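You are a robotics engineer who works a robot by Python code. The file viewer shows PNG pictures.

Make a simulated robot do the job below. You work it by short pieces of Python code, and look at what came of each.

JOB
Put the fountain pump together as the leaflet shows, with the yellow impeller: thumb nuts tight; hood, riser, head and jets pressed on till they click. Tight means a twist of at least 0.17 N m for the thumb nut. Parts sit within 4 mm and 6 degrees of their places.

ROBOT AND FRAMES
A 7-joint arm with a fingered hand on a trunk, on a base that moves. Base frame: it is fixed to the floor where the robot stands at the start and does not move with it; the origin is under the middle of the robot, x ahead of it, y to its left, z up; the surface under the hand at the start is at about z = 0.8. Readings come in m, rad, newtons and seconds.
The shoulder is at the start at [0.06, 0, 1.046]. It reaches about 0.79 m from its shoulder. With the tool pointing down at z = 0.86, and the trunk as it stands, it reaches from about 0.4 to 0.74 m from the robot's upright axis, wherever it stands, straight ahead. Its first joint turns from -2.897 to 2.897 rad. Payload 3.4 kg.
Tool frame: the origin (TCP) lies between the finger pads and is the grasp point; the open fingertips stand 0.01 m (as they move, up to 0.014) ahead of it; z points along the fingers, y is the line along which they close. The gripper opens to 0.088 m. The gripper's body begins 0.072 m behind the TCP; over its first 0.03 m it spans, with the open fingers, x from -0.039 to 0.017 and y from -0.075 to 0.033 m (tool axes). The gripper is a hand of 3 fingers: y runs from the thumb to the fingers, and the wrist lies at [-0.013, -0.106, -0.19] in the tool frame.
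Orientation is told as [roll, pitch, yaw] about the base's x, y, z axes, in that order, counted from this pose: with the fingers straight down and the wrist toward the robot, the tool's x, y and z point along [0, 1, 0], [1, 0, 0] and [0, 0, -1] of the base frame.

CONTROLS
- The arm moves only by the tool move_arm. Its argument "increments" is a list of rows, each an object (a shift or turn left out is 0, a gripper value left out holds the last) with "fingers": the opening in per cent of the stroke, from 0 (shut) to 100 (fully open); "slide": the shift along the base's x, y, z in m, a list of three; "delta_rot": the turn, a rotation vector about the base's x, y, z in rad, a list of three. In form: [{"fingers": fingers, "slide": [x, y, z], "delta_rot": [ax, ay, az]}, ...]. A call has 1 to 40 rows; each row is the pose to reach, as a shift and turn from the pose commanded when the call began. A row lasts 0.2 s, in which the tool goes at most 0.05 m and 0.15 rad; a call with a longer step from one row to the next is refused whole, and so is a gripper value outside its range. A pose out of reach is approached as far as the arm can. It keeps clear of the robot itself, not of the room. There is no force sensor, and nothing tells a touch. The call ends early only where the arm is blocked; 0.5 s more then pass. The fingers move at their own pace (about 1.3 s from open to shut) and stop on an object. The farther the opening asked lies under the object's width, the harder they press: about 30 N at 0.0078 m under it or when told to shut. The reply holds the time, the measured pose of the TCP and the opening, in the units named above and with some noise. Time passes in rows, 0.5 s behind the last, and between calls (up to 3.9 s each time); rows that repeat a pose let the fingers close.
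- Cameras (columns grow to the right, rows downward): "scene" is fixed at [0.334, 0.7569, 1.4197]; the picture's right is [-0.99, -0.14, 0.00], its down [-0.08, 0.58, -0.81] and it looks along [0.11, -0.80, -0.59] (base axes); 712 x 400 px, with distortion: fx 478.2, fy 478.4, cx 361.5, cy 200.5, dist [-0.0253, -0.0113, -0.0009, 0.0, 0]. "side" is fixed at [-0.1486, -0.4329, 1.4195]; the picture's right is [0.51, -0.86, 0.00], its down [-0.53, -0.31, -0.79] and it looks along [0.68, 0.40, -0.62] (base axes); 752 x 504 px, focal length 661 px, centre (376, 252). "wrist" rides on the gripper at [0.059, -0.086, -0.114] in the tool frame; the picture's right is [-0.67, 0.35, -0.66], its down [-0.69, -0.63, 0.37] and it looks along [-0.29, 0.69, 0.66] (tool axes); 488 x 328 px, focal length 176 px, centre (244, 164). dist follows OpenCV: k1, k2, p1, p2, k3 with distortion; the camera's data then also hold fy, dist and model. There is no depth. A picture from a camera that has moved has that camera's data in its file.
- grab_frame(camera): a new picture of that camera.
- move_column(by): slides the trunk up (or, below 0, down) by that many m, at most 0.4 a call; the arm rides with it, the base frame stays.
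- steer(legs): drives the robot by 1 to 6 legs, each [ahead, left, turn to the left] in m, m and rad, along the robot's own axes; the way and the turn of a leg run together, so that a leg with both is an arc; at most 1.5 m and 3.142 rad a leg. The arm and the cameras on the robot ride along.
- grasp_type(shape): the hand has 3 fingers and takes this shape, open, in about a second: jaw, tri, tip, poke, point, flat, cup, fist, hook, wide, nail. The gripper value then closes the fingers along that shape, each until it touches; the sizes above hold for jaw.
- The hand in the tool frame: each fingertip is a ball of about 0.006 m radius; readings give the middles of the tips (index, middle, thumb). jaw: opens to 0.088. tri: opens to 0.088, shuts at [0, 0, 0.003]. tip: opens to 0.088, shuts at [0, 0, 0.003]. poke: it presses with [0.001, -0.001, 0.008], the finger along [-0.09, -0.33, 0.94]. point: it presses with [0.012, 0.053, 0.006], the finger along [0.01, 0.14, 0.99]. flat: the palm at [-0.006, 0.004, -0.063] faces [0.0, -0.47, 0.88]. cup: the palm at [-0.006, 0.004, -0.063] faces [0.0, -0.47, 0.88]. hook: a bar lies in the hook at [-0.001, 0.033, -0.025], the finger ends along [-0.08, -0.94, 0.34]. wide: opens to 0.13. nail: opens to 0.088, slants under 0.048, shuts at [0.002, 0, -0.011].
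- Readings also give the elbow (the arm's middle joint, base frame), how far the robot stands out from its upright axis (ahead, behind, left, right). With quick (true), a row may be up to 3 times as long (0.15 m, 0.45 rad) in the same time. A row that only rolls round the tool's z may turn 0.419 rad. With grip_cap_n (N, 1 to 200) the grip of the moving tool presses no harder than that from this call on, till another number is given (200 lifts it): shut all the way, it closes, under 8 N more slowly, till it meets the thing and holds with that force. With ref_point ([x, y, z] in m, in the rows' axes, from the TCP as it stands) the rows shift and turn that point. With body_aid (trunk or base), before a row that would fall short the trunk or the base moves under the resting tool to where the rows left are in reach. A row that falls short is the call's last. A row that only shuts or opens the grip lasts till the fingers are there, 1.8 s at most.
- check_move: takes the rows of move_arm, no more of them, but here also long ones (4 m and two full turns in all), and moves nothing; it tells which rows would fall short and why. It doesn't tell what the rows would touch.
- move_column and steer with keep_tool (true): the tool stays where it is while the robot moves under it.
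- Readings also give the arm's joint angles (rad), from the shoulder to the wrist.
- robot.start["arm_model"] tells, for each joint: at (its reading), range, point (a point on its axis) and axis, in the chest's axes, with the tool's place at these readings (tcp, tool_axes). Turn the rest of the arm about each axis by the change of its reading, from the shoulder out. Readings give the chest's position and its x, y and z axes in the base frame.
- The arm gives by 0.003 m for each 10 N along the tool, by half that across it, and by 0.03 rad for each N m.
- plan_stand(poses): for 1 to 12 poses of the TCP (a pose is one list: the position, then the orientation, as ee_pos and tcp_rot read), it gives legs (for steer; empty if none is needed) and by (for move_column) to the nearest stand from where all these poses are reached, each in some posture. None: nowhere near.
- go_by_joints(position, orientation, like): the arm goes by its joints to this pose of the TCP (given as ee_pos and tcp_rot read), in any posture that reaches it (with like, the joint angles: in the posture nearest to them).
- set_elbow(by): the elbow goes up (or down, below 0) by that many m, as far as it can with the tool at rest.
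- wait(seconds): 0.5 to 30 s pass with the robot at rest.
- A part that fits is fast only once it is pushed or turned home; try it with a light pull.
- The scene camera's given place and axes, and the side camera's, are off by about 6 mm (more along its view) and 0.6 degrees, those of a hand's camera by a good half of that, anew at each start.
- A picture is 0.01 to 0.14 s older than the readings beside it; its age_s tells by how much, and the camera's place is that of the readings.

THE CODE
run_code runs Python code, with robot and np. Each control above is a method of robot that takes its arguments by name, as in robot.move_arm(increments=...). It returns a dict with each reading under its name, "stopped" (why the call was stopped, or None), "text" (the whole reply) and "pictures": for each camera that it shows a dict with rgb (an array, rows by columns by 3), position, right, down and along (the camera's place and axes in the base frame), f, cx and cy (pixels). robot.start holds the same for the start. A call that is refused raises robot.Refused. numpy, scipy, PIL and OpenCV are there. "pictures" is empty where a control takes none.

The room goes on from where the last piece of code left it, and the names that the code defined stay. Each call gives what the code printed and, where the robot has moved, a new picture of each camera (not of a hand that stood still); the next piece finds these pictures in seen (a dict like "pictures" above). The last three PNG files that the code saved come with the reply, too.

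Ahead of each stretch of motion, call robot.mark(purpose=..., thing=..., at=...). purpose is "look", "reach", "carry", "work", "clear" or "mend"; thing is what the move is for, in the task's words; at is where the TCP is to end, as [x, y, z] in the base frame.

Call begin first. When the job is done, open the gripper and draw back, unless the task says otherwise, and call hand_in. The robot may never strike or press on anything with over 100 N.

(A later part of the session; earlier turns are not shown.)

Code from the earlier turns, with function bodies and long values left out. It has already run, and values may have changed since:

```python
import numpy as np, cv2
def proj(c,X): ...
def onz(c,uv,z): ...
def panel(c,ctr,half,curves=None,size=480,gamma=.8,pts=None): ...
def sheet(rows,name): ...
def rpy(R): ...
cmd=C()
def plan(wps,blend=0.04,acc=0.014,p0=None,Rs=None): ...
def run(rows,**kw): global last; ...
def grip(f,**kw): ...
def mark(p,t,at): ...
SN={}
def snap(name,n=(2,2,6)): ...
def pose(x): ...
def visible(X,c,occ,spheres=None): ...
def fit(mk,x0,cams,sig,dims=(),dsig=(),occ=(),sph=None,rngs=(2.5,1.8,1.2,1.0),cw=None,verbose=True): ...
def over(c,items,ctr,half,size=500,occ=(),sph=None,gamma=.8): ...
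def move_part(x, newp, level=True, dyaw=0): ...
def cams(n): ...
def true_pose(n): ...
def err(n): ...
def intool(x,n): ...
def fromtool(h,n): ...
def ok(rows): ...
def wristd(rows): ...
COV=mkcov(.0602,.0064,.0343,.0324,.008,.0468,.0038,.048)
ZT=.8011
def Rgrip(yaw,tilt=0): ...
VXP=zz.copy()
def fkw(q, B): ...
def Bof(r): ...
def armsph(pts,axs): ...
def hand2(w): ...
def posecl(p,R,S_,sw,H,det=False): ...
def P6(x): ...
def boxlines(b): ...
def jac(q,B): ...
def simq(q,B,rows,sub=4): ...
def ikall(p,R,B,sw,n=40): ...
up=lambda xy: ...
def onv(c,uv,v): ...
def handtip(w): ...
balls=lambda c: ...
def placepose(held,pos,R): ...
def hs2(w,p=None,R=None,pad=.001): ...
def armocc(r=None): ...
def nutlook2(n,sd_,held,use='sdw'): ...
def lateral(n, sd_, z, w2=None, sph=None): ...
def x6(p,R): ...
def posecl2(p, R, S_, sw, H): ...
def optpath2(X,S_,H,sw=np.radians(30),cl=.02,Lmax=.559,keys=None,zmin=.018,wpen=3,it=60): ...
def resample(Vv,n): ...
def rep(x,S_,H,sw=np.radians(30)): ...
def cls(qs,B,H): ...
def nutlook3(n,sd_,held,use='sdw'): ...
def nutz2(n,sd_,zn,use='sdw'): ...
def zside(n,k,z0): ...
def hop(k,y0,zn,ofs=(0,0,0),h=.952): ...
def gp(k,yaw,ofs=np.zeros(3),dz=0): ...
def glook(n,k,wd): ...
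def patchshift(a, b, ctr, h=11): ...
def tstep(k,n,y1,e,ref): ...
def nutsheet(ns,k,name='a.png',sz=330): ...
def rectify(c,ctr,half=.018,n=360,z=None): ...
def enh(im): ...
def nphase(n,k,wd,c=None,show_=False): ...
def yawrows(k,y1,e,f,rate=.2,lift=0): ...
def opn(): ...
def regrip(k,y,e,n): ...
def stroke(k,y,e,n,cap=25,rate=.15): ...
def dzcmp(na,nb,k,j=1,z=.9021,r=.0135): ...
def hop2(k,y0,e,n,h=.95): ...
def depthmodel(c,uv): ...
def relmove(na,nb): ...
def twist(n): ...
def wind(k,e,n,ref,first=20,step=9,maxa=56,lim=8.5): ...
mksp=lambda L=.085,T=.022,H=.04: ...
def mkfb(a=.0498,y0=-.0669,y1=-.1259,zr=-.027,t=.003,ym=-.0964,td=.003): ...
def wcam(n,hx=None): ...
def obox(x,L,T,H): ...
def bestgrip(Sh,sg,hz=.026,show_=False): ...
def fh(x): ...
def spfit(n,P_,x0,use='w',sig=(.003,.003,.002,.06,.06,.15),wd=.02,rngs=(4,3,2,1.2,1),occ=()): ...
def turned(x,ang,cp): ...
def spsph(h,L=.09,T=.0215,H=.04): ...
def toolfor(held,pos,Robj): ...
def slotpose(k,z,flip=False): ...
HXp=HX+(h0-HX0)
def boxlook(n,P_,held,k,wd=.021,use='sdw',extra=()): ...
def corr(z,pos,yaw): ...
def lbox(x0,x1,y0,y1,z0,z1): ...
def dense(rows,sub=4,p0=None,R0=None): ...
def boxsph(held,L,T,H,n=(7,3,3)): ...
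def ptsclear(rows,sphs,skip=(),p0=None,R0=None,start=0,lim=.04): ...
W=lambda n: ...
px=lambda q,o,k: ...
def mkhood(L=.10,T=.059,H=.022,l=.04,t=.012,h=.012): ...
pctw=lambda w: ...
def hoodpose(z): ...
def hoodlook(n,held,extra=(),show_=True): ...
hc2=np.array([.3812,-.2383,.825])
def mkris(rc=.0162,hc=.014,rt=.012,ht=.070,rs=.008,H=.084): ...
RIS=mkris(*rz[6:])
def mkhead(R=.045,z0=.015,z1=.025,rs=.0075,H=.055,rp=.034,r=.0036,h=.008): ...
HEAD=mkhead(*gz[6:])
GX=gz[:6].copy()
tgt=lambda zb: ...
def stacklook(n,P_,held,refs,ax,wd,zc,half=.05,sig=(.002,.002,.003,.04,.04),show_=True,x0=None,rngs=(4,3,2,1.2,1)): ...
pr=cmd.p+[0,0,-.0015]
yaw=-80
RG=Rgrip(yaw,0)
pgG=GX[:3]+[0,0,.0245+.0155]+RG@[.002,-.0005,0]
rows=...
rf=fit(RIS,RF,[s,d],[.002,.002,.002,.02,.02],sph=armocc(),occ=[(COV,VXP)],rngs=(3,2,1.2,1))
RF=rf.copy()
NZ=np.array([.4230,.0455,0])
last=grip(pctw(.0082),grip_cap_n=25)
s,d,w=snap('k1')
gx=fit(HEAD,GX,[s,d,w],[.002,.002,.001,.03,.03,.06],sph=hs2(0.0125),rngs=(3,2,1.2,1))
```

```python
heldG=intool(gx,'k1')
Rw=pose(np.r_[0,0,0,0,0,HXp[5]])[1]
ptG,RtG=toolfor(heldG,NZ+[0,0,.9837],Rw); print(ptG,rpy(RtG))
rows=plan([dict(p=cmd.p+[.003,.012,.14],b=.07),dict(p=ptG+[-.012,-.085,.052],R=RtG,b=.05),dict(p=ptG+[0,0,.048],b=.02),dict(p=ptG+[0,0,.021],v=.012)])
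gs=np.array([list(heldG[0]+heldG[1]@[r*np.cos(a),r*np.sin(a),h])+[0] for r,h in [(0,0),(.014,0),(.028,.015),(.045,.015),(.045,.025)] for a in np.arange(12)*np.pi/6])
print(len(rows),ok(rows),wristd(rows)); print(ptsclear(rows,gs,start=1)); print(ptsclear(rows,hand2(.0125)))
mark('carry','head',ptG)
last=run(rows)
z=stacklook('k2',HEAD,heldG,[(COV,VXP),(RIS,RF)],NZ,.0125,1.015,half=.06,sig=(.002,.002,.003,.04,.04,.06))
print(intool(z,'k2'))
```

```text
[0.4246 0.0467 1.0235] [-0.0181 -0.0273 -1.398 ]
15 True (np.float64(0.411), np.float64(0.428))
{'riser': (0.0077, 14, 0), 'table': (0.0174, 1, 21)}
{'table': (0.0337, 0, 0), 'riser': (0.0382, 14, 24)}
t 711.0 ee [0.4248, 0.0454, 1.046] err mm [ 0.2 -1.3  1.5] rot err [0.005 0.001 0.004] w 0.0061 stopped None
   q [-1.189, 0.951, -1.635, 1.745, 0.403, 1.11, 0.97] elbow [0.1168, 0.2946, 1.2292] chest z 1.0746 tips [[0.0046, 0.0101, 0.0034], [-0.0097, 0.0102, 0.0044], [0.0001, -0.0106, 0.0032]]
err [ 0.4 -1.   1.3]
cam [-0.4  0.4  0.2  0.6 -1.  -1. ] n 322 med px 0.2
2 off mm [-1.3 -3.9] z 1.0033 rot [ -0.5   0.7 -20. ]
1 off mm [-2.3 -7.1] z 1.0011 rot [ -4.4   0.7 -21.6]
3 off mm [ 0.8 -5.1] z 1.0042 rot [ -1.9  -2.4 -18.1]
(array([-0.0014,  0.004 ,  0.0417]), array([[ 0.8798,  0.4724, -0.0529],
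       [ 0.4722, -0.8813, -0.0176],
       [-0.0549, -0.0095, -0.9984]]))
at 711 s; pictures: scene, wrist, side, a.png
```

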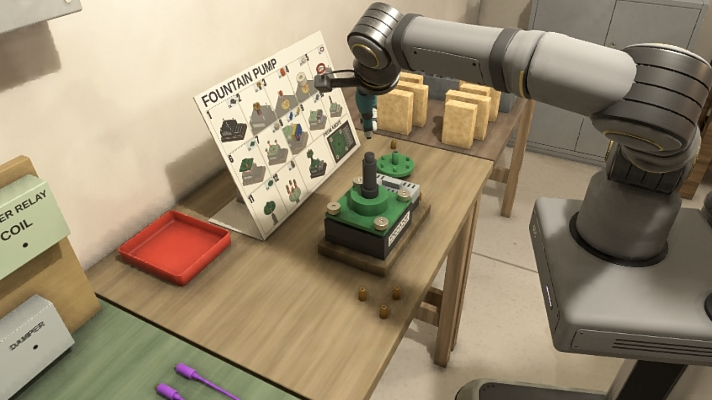

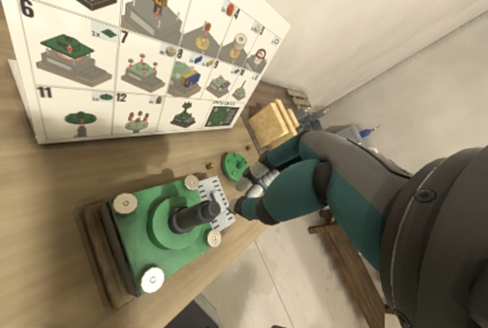

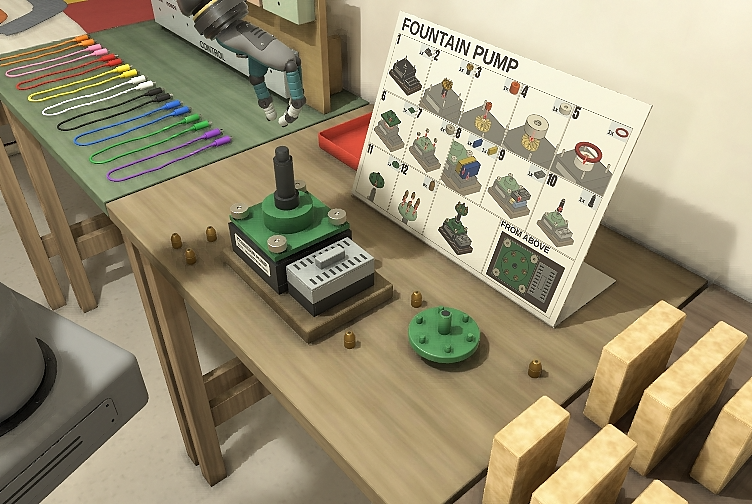

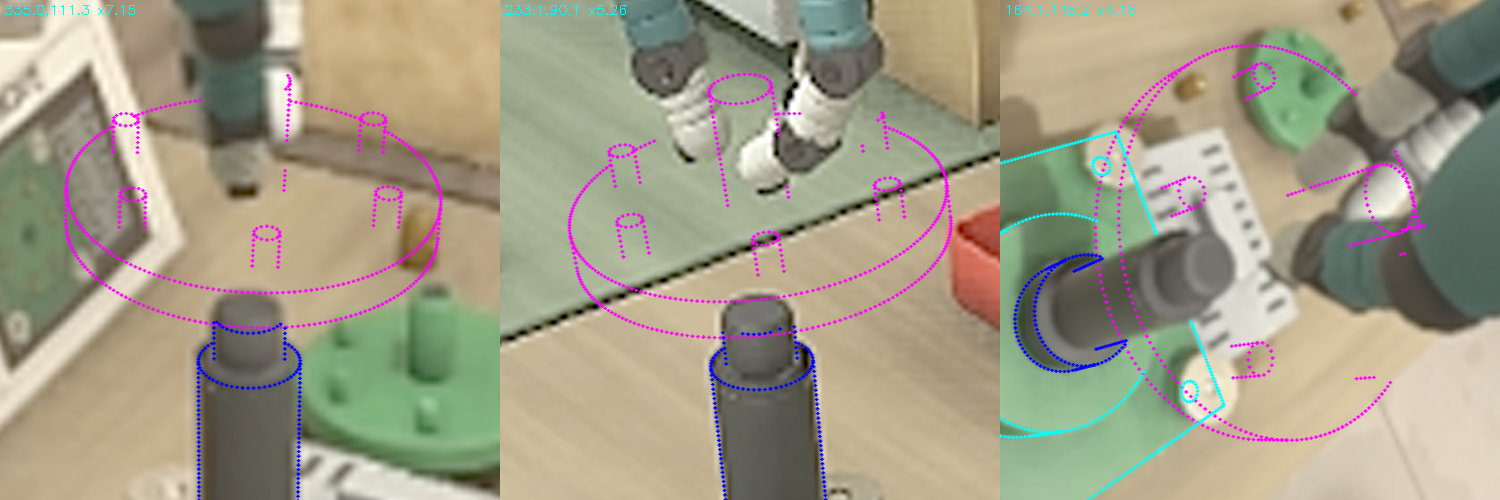

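```python
print(SN['cov_grip'].keys())
for n in ('imp_grip','imp_over','cap_grip','cap_over','cov_grip','cov_over','cov_in','bush_grip','bush_over','k0','k1','k2'):
    r=SN[n].get('r',SN[n].get('last')); 
    if r is not None: print(n,r['t'],r['shape'],r['gripper_width'],r['fingertips'],r['ee_pos'])
s,d,w=cams('k2')
c=onz(d,(446,313),ZT+.0545).ravel(); print(c)
best=[]
for y0 in range(-50,10,10):
    g=fit(HEAD,np.r_[c[:2],ZT,0,0,np.radians(y0)],[s,d,SN['k2']['w2']],[.003,.003,.0005,.005,.005,.15],occ=[(RIS,RF)],sph=hs2(.008),rngs=(4,3,2,1.2,1))
sheet([[panel(c_,np.r_[c[:2],.825],.07,size=500) for c_ in (s,d,w)]],'a.png')
```

```text
dict_keys(['S', 'D', 'W', 'r', 'p', 'R'])
imp_grip 7.1 jaw 0.0389 [[0.0049, 0.0254, 0.0027], [-0.0082, 0.0235, 0.0034], [0.0003, -0.0281, 0.0022]] [0.6408, 0.1128, 0.8482]
imp_over 10.5 jaw 0.0373 [[0.0057, 0.0236, 0.0028], [-0.0085, 0.0245, 0.0045], [0.0003, -0.0281, 0.0022]] [0.4315, 0.0478, 0.964]
cap_grip 35.4 jaw 0.0517 [[0.0059, 0.0286, 0.004], [-0.0103, 0.0291, 0.0027], [0.0002, -0.0338, 0.0023]] [0.2811, -0.2591, 0.8162]
cap_over 38.9 jaw 0.0497 [[0.0048, 0.0292, 0.0023], [-0.0094, 0.0285, 0.0034], [0.0008, -0.033, 0.0031]] [0.4264, 0.0487, 0.9285]
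cov_grip 75.1 jaw 0.0631 [[0.0054, 0.0339, 0.0021], [-0.0099, 0.0346, 0.0032], [0.0007, -0.04, 0.0028]] [0.465, 0.3099, 0.8236]
cov_over 78.7 jaw 0.064 [[0.0049, 0.0338, 0.0045], [-0.0099, 0.0346, 0.0025], [0.0016, -0.0401, 0.0037]] [0.4262, 0.0463, 0.9335]
cov_in 79.7 jaw 0.064 [[0.0049, 0.0338, 0.0045], [-0.0099, 0.0346, 0.0025], [0.0012, -0.04, 0.003]] [0.4268, 0.0487, 0.9238]
bush_grip 20.4 jaw 0.0177 [[0.0054, 0.0151, 0.0043], [-0.0094, 0.0122, 0.0034], [-0.0004, -0.0175, 0.0032]] [0.3824, -0.1415, 0.8108]
bush_over 24.3 jaw 0.0076 [[0.005, 0.005, 0.0033], [-0.0086, 0.0076, 0.0036], [-0.0001, -0.0135, 0.0017]] [0.427, 0.0494, 0.9239]
k0 704.7 wide 0.0316 [[0.0048, 0.0235, 0.0042], [-0.0098, 0.0233, 0.0033], [0.0002, -0.0242, 0.0031]] [0.3834, -0.238, 0.8674]
k1 707.4 wide 0.0102 [[0.0065, 0.0076, 0.0033], [-0.0091, 0.0097, 0.0024], [0.0013, -0.0096, 0.0008]] [0.3825, -0.2391, 0.8413]
k2 711.0 wide 0.0061 [[0.0046, 0.0101, 0.0034], [-0.0097, 0.0102, 0.0044], [0.0001, -0.0106, 0.0032]] [0.4248, 0.0454, 1.046]
[ 0.3977 -0.2101  0.8556]
fit [ 0.3961 -0.2104  0.8007] tilt [ -0.    0.1 -43.9] dims [] sd mm [0.17 0.14 0.15] [0.2 0.2 0.6] n [153, 288, 93]
fit [ 0.3961 -0.2104  0.8007] tilt [ -0.    0.1 -33.2] dims [] sd mm [0.17 0.14 0.14] [0.2 0.2 0.4] n [172, 308, 104]
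fit [ 0.396  -0.2105  0.8008] tilt [ -0.    0.2 -26. ] dims [] sd mm [0.16 0.14 0.14] [0.2 0.2 0.3] n [183, 349, 107]
fit [ 0.396  -0.2104  0.8008] tilt [ -0.    0.2 -25.5] dims [] sd mm [0.16 0.14 0.14] [0.2 0.2 0.3] n [181, 350, 109]
fit [ 0.396  -0.2105  0.8007] tilt [ -0.    0.1 -15. ] dims [] sd mm [0.17 0.14 0.14] [0.2 0.2 0.4] n [161, 307, 105]
fit [ 0.3961 -0.2104  0.8007] tilt [-0.   0.1 -2.7] dims [] sd mm [0.18 0.15 0.15] [0.2 0.2 0.5] n [153, 270, 96]
at 711 s; pictures: a.png
```

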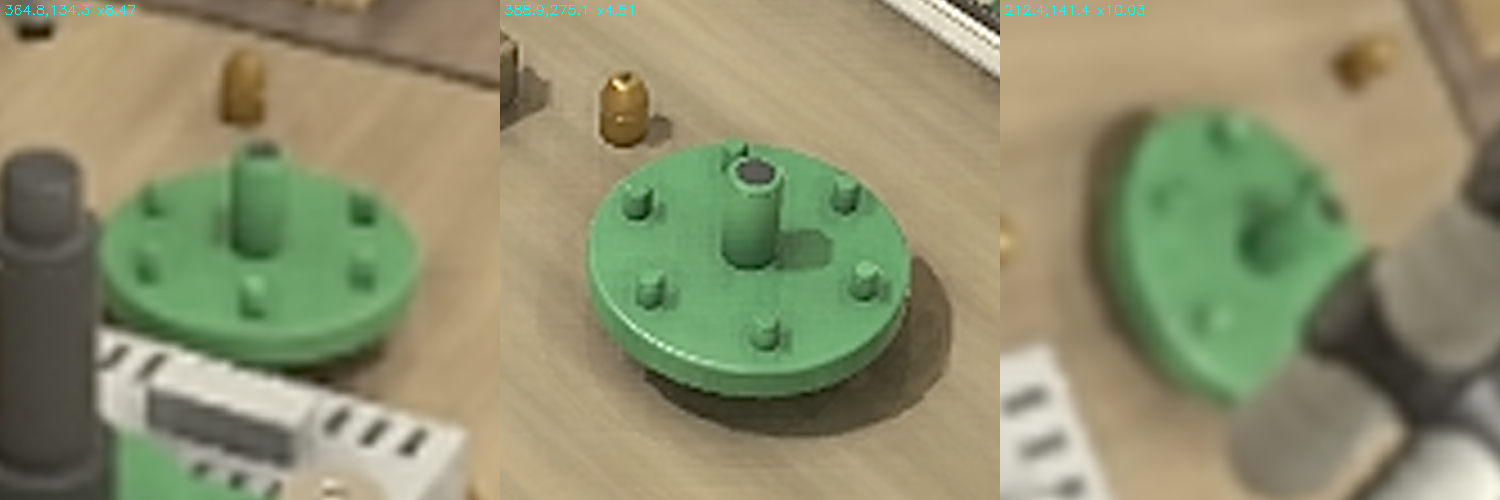

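```python
GX=fit(HEAD,np.r_[.396,-.2104,ZT,0,0,np.radians(-25.5)],[s,d,SN['k2']['w2']],[.003,.003,.0005,.005,.005,.15],occ=[(RIS,RF)],sph=hs2(.008),rngs=(2,1.2,1)); GX[2]=ZT; GX[3:5]=0
k=0
for n in SN:
    r=SN[n].get('r')
    if r is not None and r.get('shape') in ('tip','nail','tri') and k<45:
        k+=1; print(n,r['t'],r['shape'],r['gripper_width'],r['fingertips'],r['ee_pos'])
```

```text
fit [ 0.396  -0.2104  0.8008] tilt [ -0.    0.2 -25.5] dims [] sd mm [0.16 0.14 0.14] [0.2 0.2 0.3] n [181, 350, 109]
ring_pre2 52.5 nail 0.0236 [[0.0018, 0.0156, -0.0117], [-0.0076, -0.0036, -0.0397], [0.0013, -0.0187, -0.0121]] [0.5443, 0.1483, 0.8228]
ring_dn2 54.5 nail 0.0232 [[0.0026, 0.0171, -0.0114], [-0.0076, -0.0036, -0.0397], [0.0023, -0.0165, -0.0123]] [0.4782, 0.1701, 0.7955]
ring_grip2 55.3 nail 0.012 [[0.004, 0.0106, -0.0107], [-0.0079, -0.0035, -0.0398], [0.0027, -0.0121, -0.0118]] [0.4786, 0.1703, 0.7953]
ring_up2 56.6 nail 0.0061 [[0.003, 0.0084, -0.0102], [-0.007, -0.0034, -0.0466], [0.0028, -0.0115, -0.0116]] [0.4779, 0.1706, 0.8149]
ring_over 59.5 nail 0.0061 [[0.0032, 0.008, -0.0108], [-0.0079, -0.0017, -0.0468], [0.0028, -0.0115, -0.0116]] [0.3887, 0.0565, 0.9074]
ring_in 61.5 nail 0.0056 [[0.0028, 0.0071, -0.0108], [-0.0082, -0.0024, -0.046], [0.0022, -0.0104, -0.0108]] [0.3946, 0.0601, 0.8965]
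ring_in2 62.3 nail 0.0057 [[0.0028, 0.0071, -0.0108], [-0.0082, -0.0024, -0.046], [0.0022, -0.0104, -0.0108]] [0.3933, 0.0632, 0.8927]
ring_rel 64.1 nail 0.0215 [[0.0018, 0.0159, -0.0113], [-0.0077, -0.0039, -0.0402], [0.0027, -0.0171, -0.0106]] [0.3916, 0.0635, 0.8941]
a0 318.5 tip 0.0769 [[0.0005, 0.0491, 0.0024], [-0.0079, -0.0035, -0.0355], [0.0002, -0.0501, 0.0005]] [0.2703, -0.3313, 0.97]
a1 323.0 tip 0.0811 [[0.0005, 0.0488, 0.0012], [-0.0076, -0.003, -0.0391], [0.0002, -0.0501, 0.0005]] [0.4153, -0.3293, 0.97]
a2 330.2 tip 0.0401 [[0.0005, 0.0263, 0.0029], [-0.0076, -0.003, -0.0391], [0.0, -0.0272, 0.0032]] [0.6801, -0.348, 0.838]
a3 332.3 tip 0.0366 [[0.0003, 0.0241, 0.003], [-0.0083, -0.0029, -0.0403], [0.0006, -0.0249, 0.003]] [0.6855, -0.3444, 0.8131]
a4 334.3 tip 0.0218 [[0.0001, 0.0153, 0.0024], [-0.0067, -0.0027, -0.0452], [-0.0001, -0.016, 0.0019]] [0.6848, -0.346, 0.8134]
a5 335.9 tip 0.0213 [[0.0001, 0.0153, 0.0024], [-0.0069, -0.0016, -0.0502], [-0.0001, -0.016, 0.0019]] [0.6807, -0.3472, 0.8375]
a6 341.7 tip 0.0209 [[0.0001, 0.0153, 0.0024], [-0.0069, -0.0016, -0.0502], [-0.0001, -0.016, 0.0019]] [0.4825, 0.0749, 0.9175]
a7 343.9 tip 0.0209 [[0.0001, 0.0153, 0.0024], [-0.0069, -0.0016, -0.0502], [-0.0001, -0.016, 0.0019]] [0.4833, 0.0737, 0.9091]
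a8 345.4 tip 0.0355 [[0.0, 0.0236, 0.0032], [-0.0068, -0.0023, -0.0397], [0.0001, -0.0236, 0.0018]] [0.4837, 0.0738, 0.9048]
a9 355.2 tip 0.0354 [[0.0, 0.0236, 0.0032], [-0.0068, -0.0023, -0.0397], [0.0001, -0.0236, 0.0018]] [0.7022, -0.2965, 0.834]
b0 358.0 tip 0.0354 [[0.0, 0.0236, 0.0032], [-0.0068, -0.0023, -0.0397], [0.0001, -0.0236, 0.0018]] [0.7079, -0.2949, 0.8121]
b1 360.4 tip 0.0209 [[0.0006, 0.0155, 0.004], [-0.0074, -0.0031, -0.0448], [-0.0003, -0.016, 0.0014]] [0.7077, -0.2952, 0.8118]
b2 368.1 tip 0.0206 [[0.0002, 0.0139, 0.0036], [-0.0076, -0.0022, -0.0494], [-0.0009, -0.0156, 0.002]] [0.3338, -0.3043, 0.9745]
b3 371.7 tip 0.0375 [[-0.0003, 0.0261, 0.0043], [-0.0068, -0.003, -0.0399], [0.0, -0.0257, 0.0028]] [0.2991, -0.1649, 0.814]
at 711 s; pictures: none, as the robot has not moved
```

```python
def fz(n,box_=(205,145,305,245),k=5,gamma=.7):
    im=cams(n)[2]['rgb'][box_[1]:box_[3],box_[0]:box_[2]]
    im=cv2.resize(im,None,fx=k,fy=k,interpolation=cv2.INTER_CUBIC); im=np.ascontiguousarray((255*(im/255.)**gamma).astype(np.uint8))
    for g in range(0,im.shape[0],50): 
        for h in range(0,im.shape[1],50): cv2.circle(im,(h,g),1,(255,0,0),-1)
    cv2.putText(im,n,(4,14),0,.5,(0,255,255),1); return im
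sheet([[fz('k1'),fz('k2'),fz('h5')],[fz('h1'),fz('bush_grip'),fz('bush_over')]],'a.png')
```

```text
at 711 s; pictures: a.png
```

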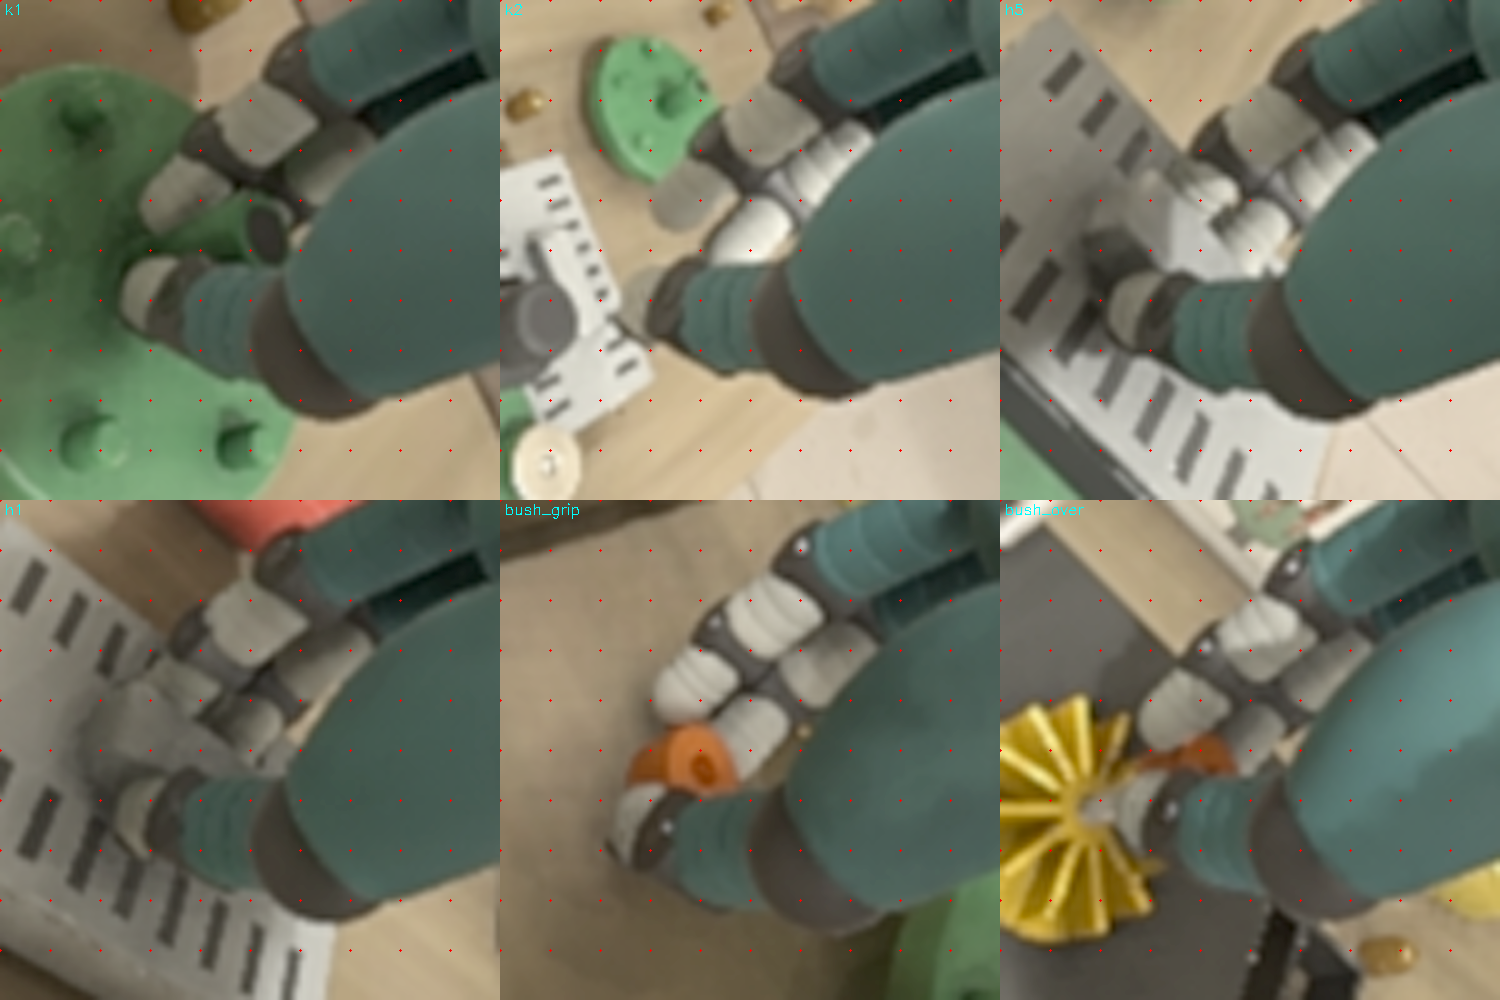

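```python
RG=Rgrip(-82,0); pgG=GX[:3]+[0,0,.0245+.0145]+RG@[.0017,-.001,0]
rows=plan([dict(p=[.408,-.07,1.025],f=pctw(.034),b=.06),dict(p=pgG+[.002,.012,.085],R=RG,b=.04),dict(p=pgG+[0,0,.027],R=RG,v=.02)])
assert ok(rows); print(len(rows),ptsclear(rows,hand2(.03)))
qs=simq(last['joint angles'],Bof(last),rows+[(pgG,RG,None)]); print(qs[-1].round(2),cls(qs,Bof(last),hand2(.03)))
mark('mend','head',pgG)
last=run(rows)
s,d,w=snap('k3'); print(err('k3'))
gx=fit(HEAD,GX,[w],[.002,.002,.001,.003,.003,.01],sph=hs2(0.034),rngs=(4,3,2,1.2,1))
print(intool(gx,'k3')[0], intool(GX,'k3')[0])
```

```text
12 {'riser': (0.0312, 2, 24)}
[-0.21  1.05 -0.98  1.73  0.66  0.38  0.55] [0.036 0.032 0.043 0.05  0.05  0.05  0.05  0.05  0.05  0.05  0.05  0.05  0.05 ]
t 713.9 ee [0.3979, -0.2117, 0.8665] err mm [ 0.4 -2.5 -0.6] rot err [-0.002 -0.     0.006] w 0.0309 stopped None
   q [-0.227, 0.991, -1.016, 1.735, 0.599, 0.415, 0.564] elbow [0.2359, 0.1328, 1.2041] chest z 1.0757 tips [[0.0049, 0.023, 0.0029], [-0.009, 0.0233, 0.0036], [0.0002, -0.0239, 0.0024]]
[ 0.0009 -0.0011 -0.0008]
fit [ 0.3979 -0.2096  0.8003] tilt [  0.1  -0.1 -26.1] dims [] sd mm [0.13 0.18 0.28] [0.1 0.2 0.3] n [229]
[-0.0006 -0.0009  0.066 ] [-0.0026 -0.0004  0.0652]
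at 714 s; pictures: scene, wrist, side
```

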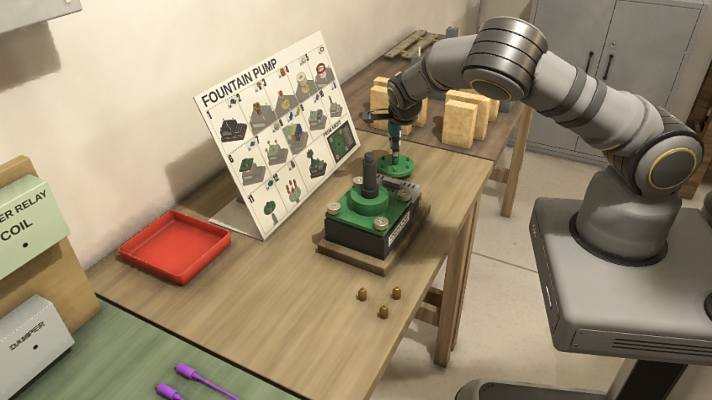

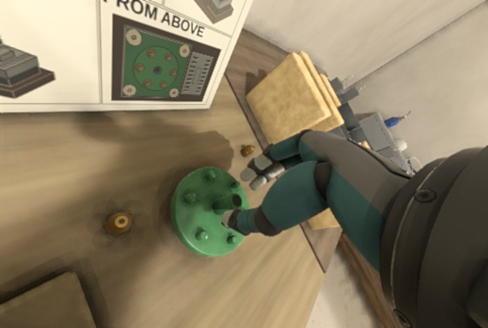

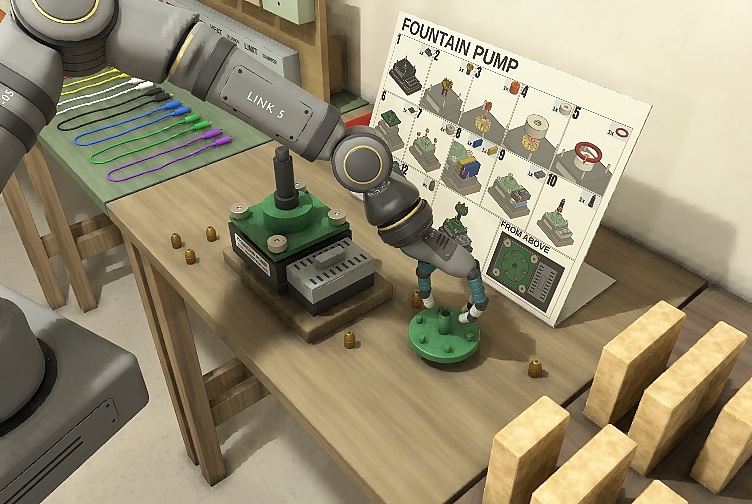

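```python
last=run(plan([dict(p=cmd.p+RG@[.0003,-.0017,.027],v=.013,f=pctw(.026))]))
last=grip(pctw(.0048),grip_cap_n=14)
def headin(n,x0,use='sdw'):
    s,d,w=snap(n)
    g=fit(HEAD,x0,[c for c,j in zip((s,d,w),'sdw') if j in use],[.002,.002,.003,.04,.04,.06],occ=[(RIS,RF)],sph=hs2(0.010),rngs=(4,3,2,1.2,1),verbose=False)
    h=intool(g,n); zt=h[0][2]-.003
    print(n,SN[n]['r']['t'],'pose',g[:3],np.degrees(g[3:]).round(1),'in tool bottom',(h[0]*1e3).round(1),'axis at tips',((h[0]+h[1][:,2]*zt)*1e3).round(1)); return g
g4=headin('k4',GX)
last=run(plan([dict(p=cmd.p+[0,0,.012],v=.008)]))
g5=headin('k5',fromtool(intool(g4,'k4'),'k5') if 'k5' in SN else g4+[0,0,.011,0,0,0])
sheet([[fz('k4'),fz('k5'),over(cams('k5')[1],[(HEAD,g5)],g5[:3]+[0,0,.03],.06,size=500,sph=hs2(.01))]],'a.png')
```

```text
t 714.9 ee [0.3986, -0.2093, 0.8405] err mm [ 1.  -1.8  0.4] rot err [-0.004 -0.001  0.006] w 0.0262 stopped None
   q [-0.204, 1.042, -0.967, 1.726, 0.621, 0.368, 0.581] elbow [0.2415, 0.1288, 1.1893] chest z 1.0757 tips [[0.0049, 0.0187, 0.0028], [-0.0085, 0.0184, 0.0033], [-0.0004, -0.0191, 0.0015]]
t 715.9 ee [0.3985, -0.2093, 0.8401] err mm [ 0.9 -1.8 -0. ] rot err [-0.004 -0.001  0.006] w 0.0137 stopped None
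   q [-0.204, 1.042, -0.965, 1.726, 0.623, 0.367, 0.581] elbow [0.2415, 0.1288, 1.1893] chest z 1.0757 tips [[0.0047, 0.01, 0.0024], [-0.0102, 0.0124, 0.0028], [0.0012, -0.0081, 0.0013]]
k4 715.9 pose [ 0.3965 -0.2115  0.8016] [  0.7  -1.4 -27.6] in tool bottom [-2.   2.2 38.2] axis at tips [-3.   2.6  3. ]
t 716.9 ee [0.3982, -0.2098, 0.8514] err mm [ 0.6 -2.3 -0.7] rot err [-0.002 -0.     0.006] w 0.013 stopped None
   q [-0.216, 1.019, -0.988, 1.731, 0.609, 0.389, 0.578] elbow [0.2401, 0.1355, 1.1985] chest z 1.0756 tips [[0.0047, 0.01, 0.0024], [-0.0102, 0.0124, 0.0028], [0.0012, -0.0081, 0.0013]]
k5 716.9 pose [ 0.3968 -0.2106  0.8126] [  1.4  -1.3 -28.3] in tool bottom [-2.2  1.9 39.3] axis at tips [-3.2  2.7  3. ]
at 717 s; pictures: scene, wrist, side, a.png
```

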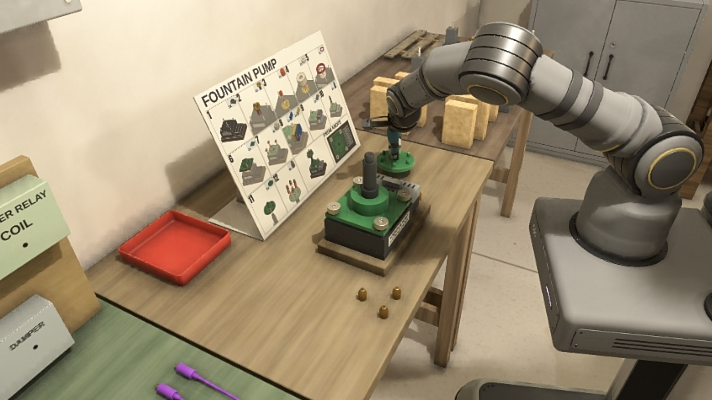

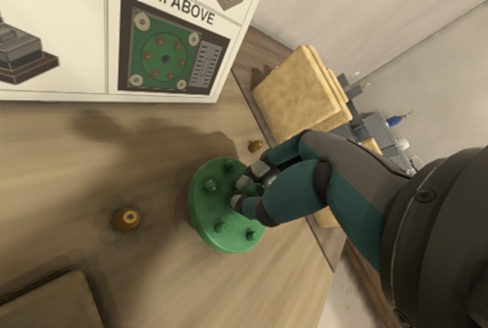

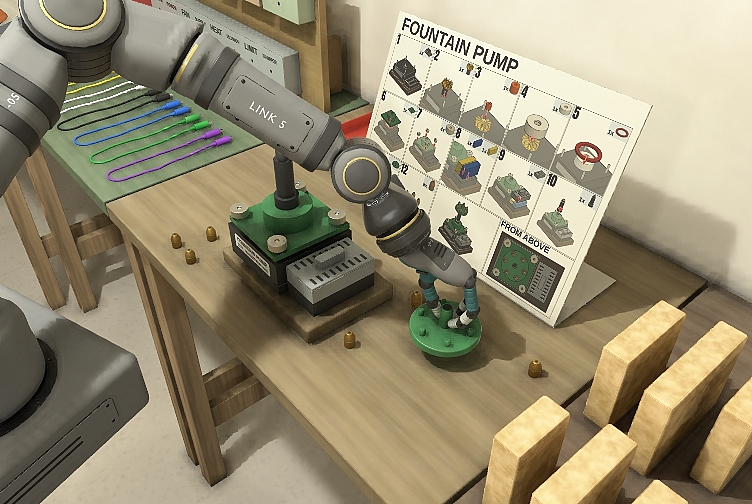

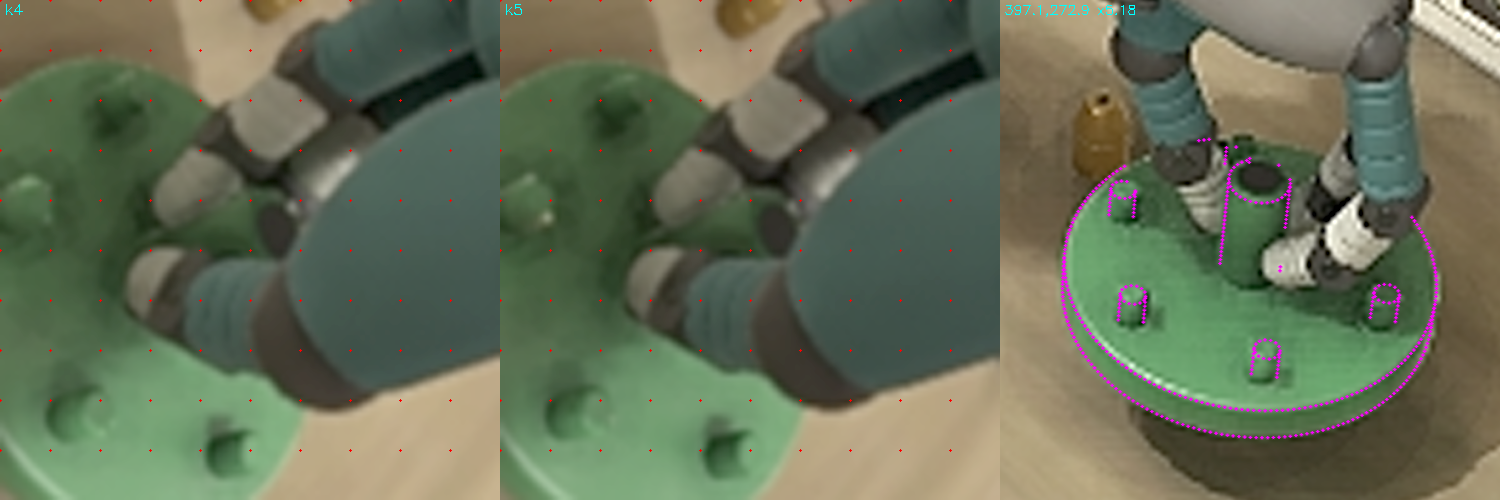

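```python
last=robot.wait(seconds=1.5); print(last['t'],last['gripper_width'],last['fingertips'])
g6=headin('k6',g5)
for n,g in (('k4',g4),('k5',g5),('k6',g6)):
    s,d,w=cams(n); gg=fit(HEAD,g,[w],[.002,.002,.003,.04,.04,.06],sph=hs2(0.010,*true_pose(n)),rngs=(2,1.2,1),verbose=False); h=intool(gg,n); print(n,(h[0]*1e3).round(1),((h[0]+h[1][:,2]*(h[0][2]-.003))*1e3).round(1),np.degrees(gg[3:]).round(1))
sheet([[fz('k5'),fz('k6'),over(cams('k6')[1],[(HEAD,g6)],g6[:3]+[0,0,.03],.06,size=500,sph=hs2(.01))]],'a.png')
```

```text
718.4 0.013 [[0.0047, 0.01, 0.0024], [-0.0102, 0.0124, 0.0028], [-0.0001, -0.0075, 0.0014]]
k6 718.4 pose [ 0.3969 -0.2106  0.8127] [  1.6  -1.3 -28.9] in tool bottom [-2.1  1.9 39.2] axis at tips [-3.   2.8  3. ]
k4 [-1.8  2.1 38.6] [-3.2  2.9  3. ] [  1.4  -2.  -27.2]
k5 [-1.3  1.1 38.5] [-2.8  2.4  3.1] [  2.4  -2.2 -28.2]
k6 [-1.3  1.  38.4] [-2.5  2.4  3. ] [  2.5  -1.7 -29.1]
at 718 s; pictures: scene, wrist, side, a.png
```

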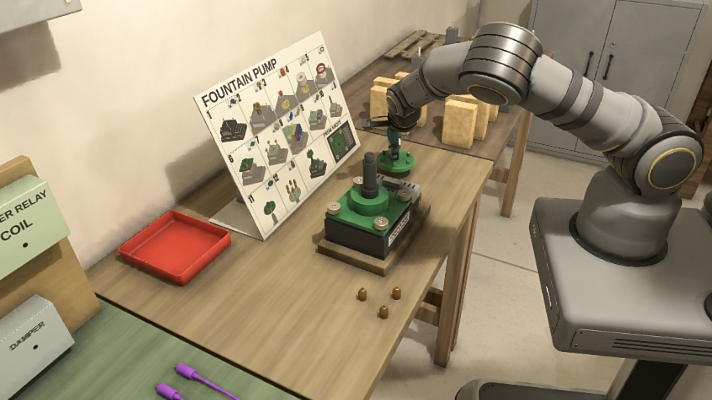

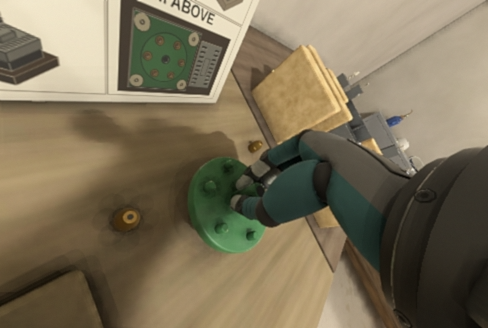

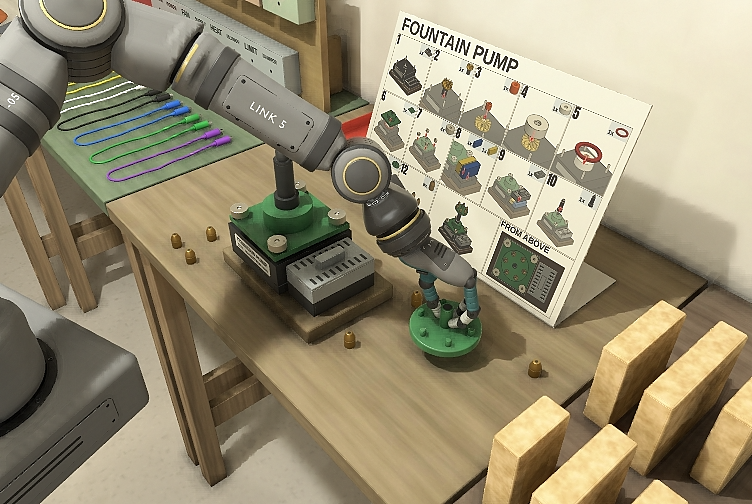

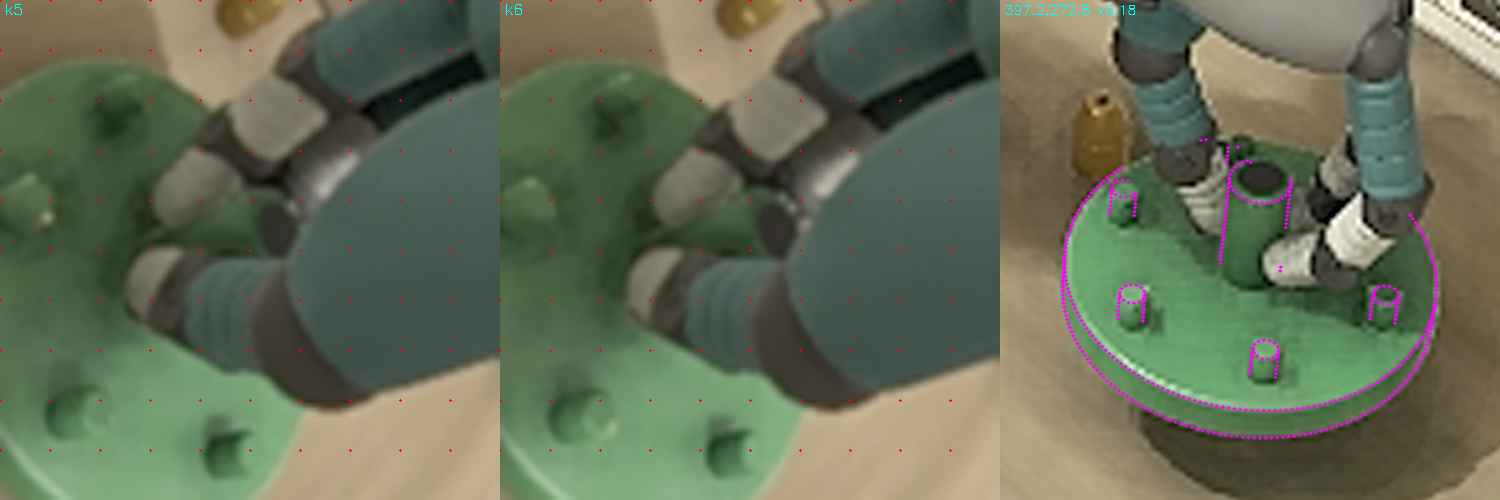

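```python
gg=g6.copy(); gg[5]-=np.radians(1.2)
heldG=intool(gg,'k6')
ptG,RtG=toolfor(heldG,NZ+[0,0,.9837],Rw); print(ptG,rpy(RtG))
rows=plan([dict(p=cmd.p+[.003,.02,.13],b=.07),dict(p=ptG+[-.012,-.085,.052],R=RtG,b=.05),dict(p=ptG+[0,0,.048],b=.02),dict(p=ptG+[0,0,.021],v=.012)],acc=.01)
gs=np.array([list(heldG[0]+heldG[1]@[r*np.cos(a),r*np.sin(a),h])+[0] for r,h in [(0,0),(.014,0),(.028,.015),(.045,.015),(.045,.025)] for a in np.arange(12)*np.pi/6])
print(len(rows),wristd(rows)); print(ptsclear(rows,gs,start=1)); assert ok(rows)
mark('carry','head',ptG)
last=run(rows)
z=stacklook('k7',HEAD,heldG,[(COV,VXP),(RIS,RF)],NZ,.010,1.015,half=.06,sig=(.002,.002,.003,.04,.04,.06))
print(intool(z,'k7'))
```

```text
[0.425  0.0492 1.0228] [-0.0258 -0.0257 -1.2486]
15 (np.float64(0.407), np.float64(0.422))
{'riser': (0.0077, 14, 0), 'table': (0.0261, 1, 21)}
t 721.8 ee [0.4262, 0.0488, 1.0425] err mm [ 1.2 -0.4 -1.3] rot err [-0.     0.003 -0.003] w 0.0128 stopped None
   q [-1.243, 0.897, -1.628, 1.81, 0.382, 1.002, 0.869] elbow [0.1051, 0.2867, 1.2432] chest z 1.0763 tips [[0.0048, 0.0093, 0.0027], [-0.0102, 0.0124, 0.0028], [-0.0001, -0.0075, 0.0014]]
err [ 0.1 -0.5 -1.4]
cam [-1.  -0.4 -0.3 -0.5  1.1 -0.7] n 280 med px 0.19
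2 off mm [-1.  -0.1] z 1.0048 rot [  0.1   1.  -17.6]
1 off mm [-0.8 -0. ] z 1.0028 rot [  1.1   1.3 -18.7]
3 off mm [-1.1  0.6] z 1.0045 rot [  0.6   1.6 -17. ]
(array([-0.0027,  0.0005,  0.038 ]), array([[ 0.8154,  0.5788, -0.0058],
       [ 0.5784, -0.8145,  0.0446],
       [ 0.0211, -0.0397, -0.999 ]]))
at 722 s; pictures: scene, wrist, side, a.png
```

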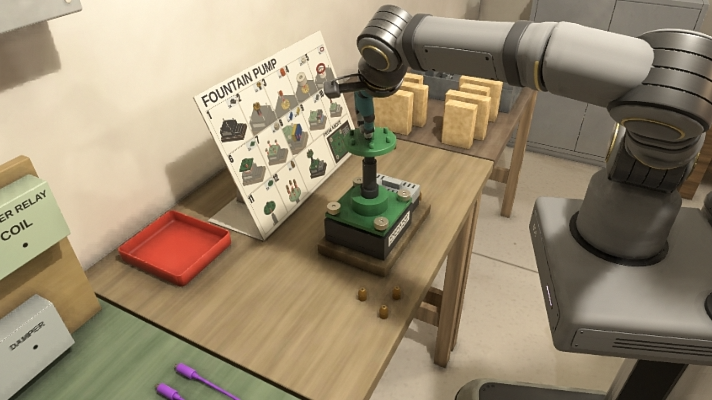

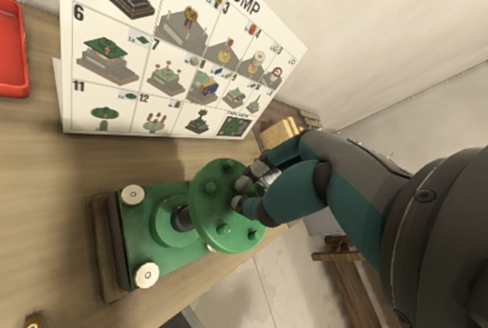

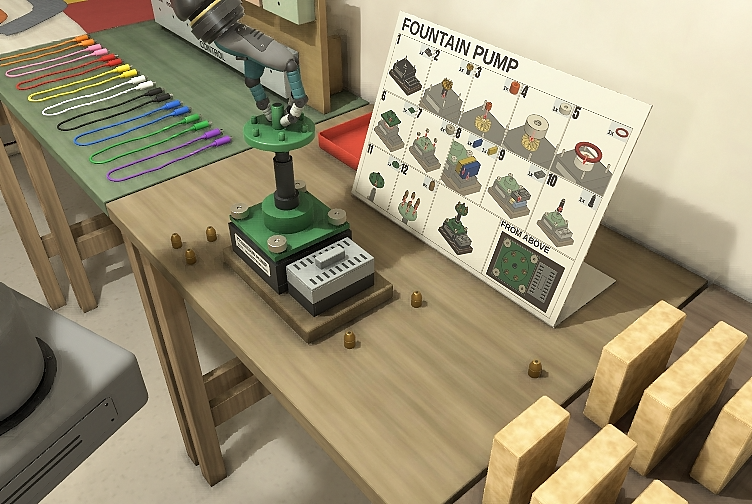

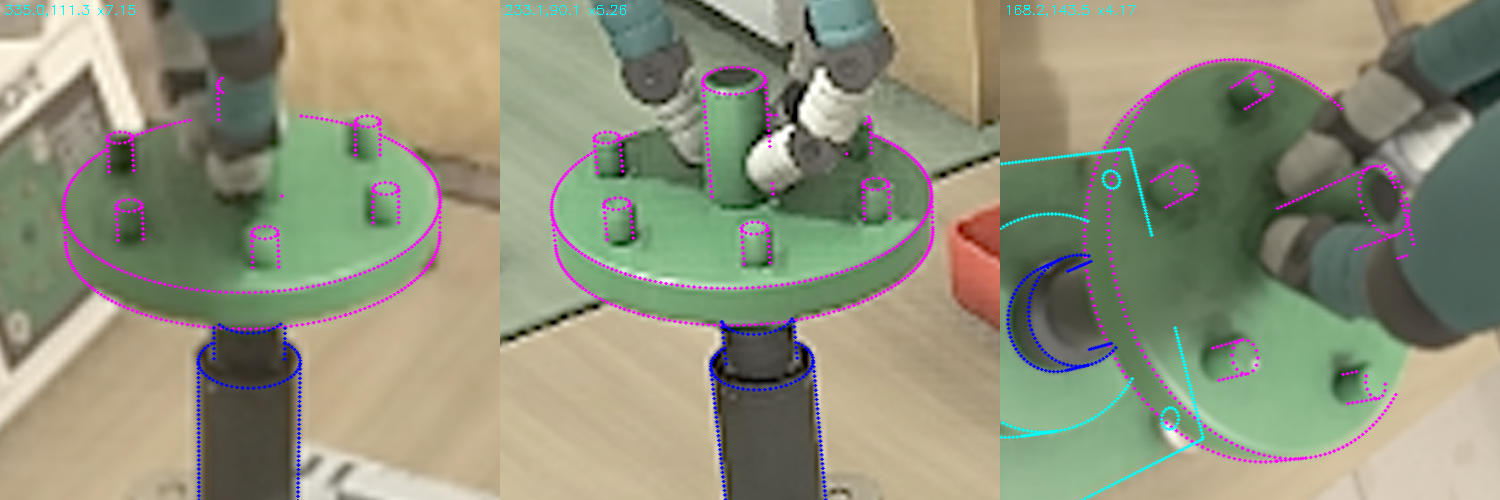

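```python
za=np.r_[NZ[0]-.00095,NZ[1]+.0001,1.0043,np.radians([.4,1.2,-17.7])]
hG=intool(za,'k7')
p1,R1=move_part(za,NZ+[0,0,1.001],dyaw=HXp[5]-za[5]); print(p1-cmd.p,rpy(R1))
rows=[(p1,R1,None)]+plan([dict(p=p1+[0,0,-.009],v=.003)],p0=p1,Rs=R1)
last=run(rows)
z=stacklook('k8',HEAD,hG,[(COV,VXP),(RIS,RF)],NZ,.010,1.005,half=.06,sig=(.002,.002,.003,.04,.04,.06))
print(intool(z,'k8')[0])
```

```text
[ 0.0003  0.0001 -0.0033] [-0.0082 -0.039  -1.2894]
t 722.9 ee [0.4253, 0.0473, 1.0327] err mm [ 0.  -2.   1.2] rot err [-0.     0.004  0.002] w 0.0129 stopped None
   q [-1.246, 0.925, -1.618, 1.833, 0.398, 0.983, 0.915] elbow [0.1083, 0.297, 1.2352] chest z 1.0764 tips [[0.0048, 0.0093, 0.0027], [-0.0096, 0.0135, 0.0029], [-0.0001, -0.0075, 0.0014]]
err [-1.1 -1.3  0.8]
cam [-1.1 -0.5 -0.5 -1.1  1.3 -0.6] n 277 med px 0.2
2 off mm [-0.3 -0.6] z 0.9951 rot [ -0.6  -0.3 -19.8]
1 off mm [-0.4 -0.2] z 0.9943 rot [  0.    0.5 -20.7]
3 off mm [-0.3  0. ] z 0.9948 rot [ -0.1  -0.  -20. ]
[-0.0016  0.0005  0.0376]
at 723 s; pictures: scene, wrist, side, a.png
```

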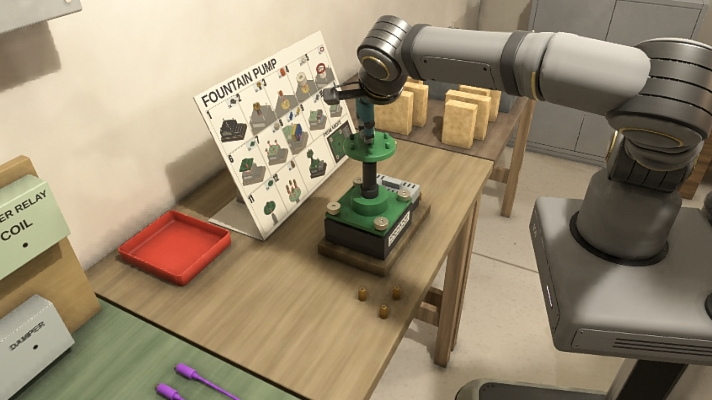

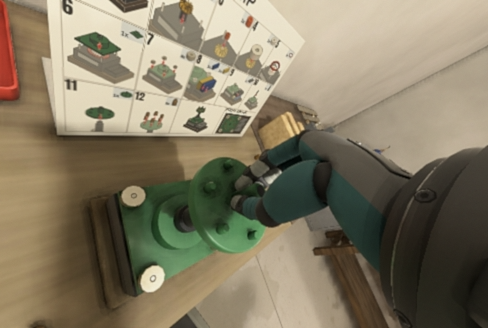

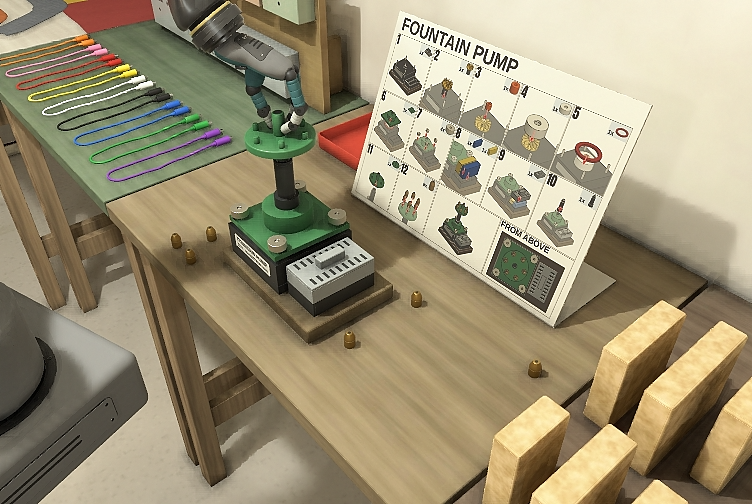

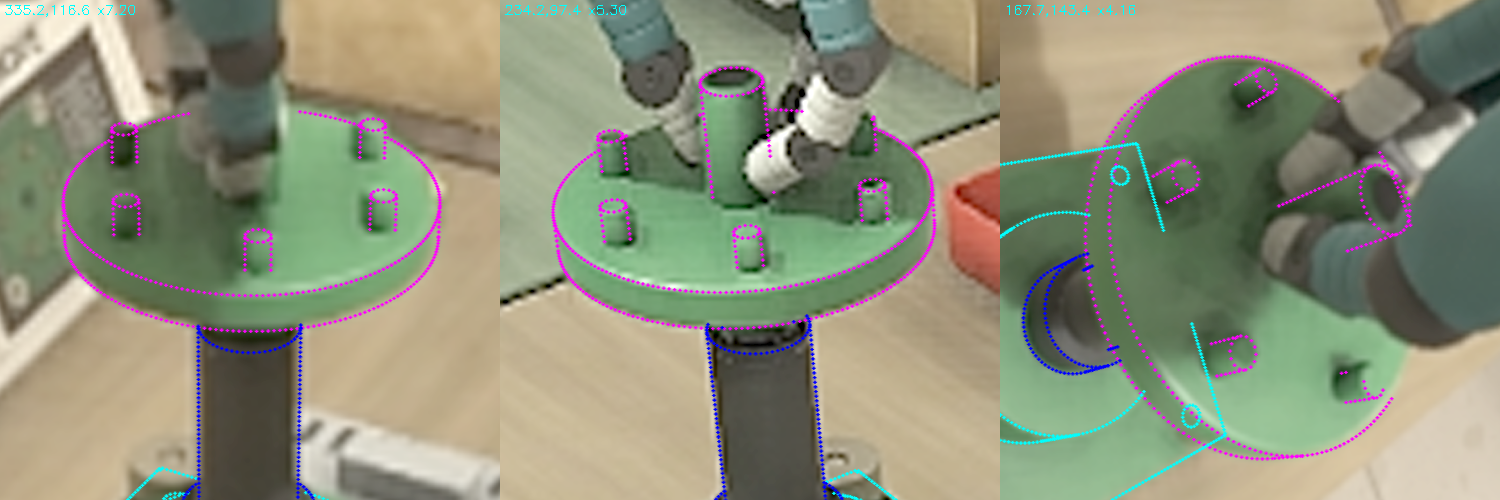

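```python
hG=intool(z,'k8'); pk=cmd.p.copy()+[.0003,.0003,0]
mark('work','head',pk+[0,0,-.015])
last=run(plan([dict(p=pk+[0,0,-.0115],v=.004)]))
ez=last['ee_pos'][2]-cmd.p[2]
z=stacklook('k9',HEAD,hG,[(COV,VXP),(RIS,RF)],NZ,.010,1.0,half=.06,sig=(.002,.002,.003,.04,.04,.06),show_=False)
if z[2]<.987:
    last=run([(pk+[0,0,-.0115-dz],cmd.R,None) for dz in (.003,.006,.008,.0095)])
    z=stacklook('k10',HEAD,hG,[(COV,VXP),(RIS,RF)],NZ,.010,1.0,half=.06,sig=(.002,.002,.003,.04,.04,.06),x0=z)
    print(intool(z,'k10')[0])
```

```text
t 723.9 ee [0.4265, 0.0489, 1.0254] err mm [ 0.9 -0.7  5.4] rot err [-0.005  0.002  0.005] w 0.0137 stopped None
   q [-1.243, 0.935, -1.602, 1.84, 0.403, 0.963, 0.922] elbow [0.105, 0.2989, 1.2308] chest z 1.0764 tips [[0.0048, 0.0093, 0.0027], [-0.0091, 0.0126, 0.0024], [-0.0001, -0.0075, 0.0014]]
err [ 0.2 -0.1  5.7]
cam [-0.3  0.   0.5 -0.7 -0.1 -0.4] n 263 med px 0.2
2 off mm [ 0.2 -0.6] z 0.9904 rot [ -0.5   0.  -19.5]
1 off mm [-1.   0.3] z 0.9908 rot [ -0.4   3.1 -20.4]
3 off mm [-0.2  0.4] z 0.9902 rot [  0.2   0.7 -19.1]
at 724 s; pictures: scene, wrist, side
```

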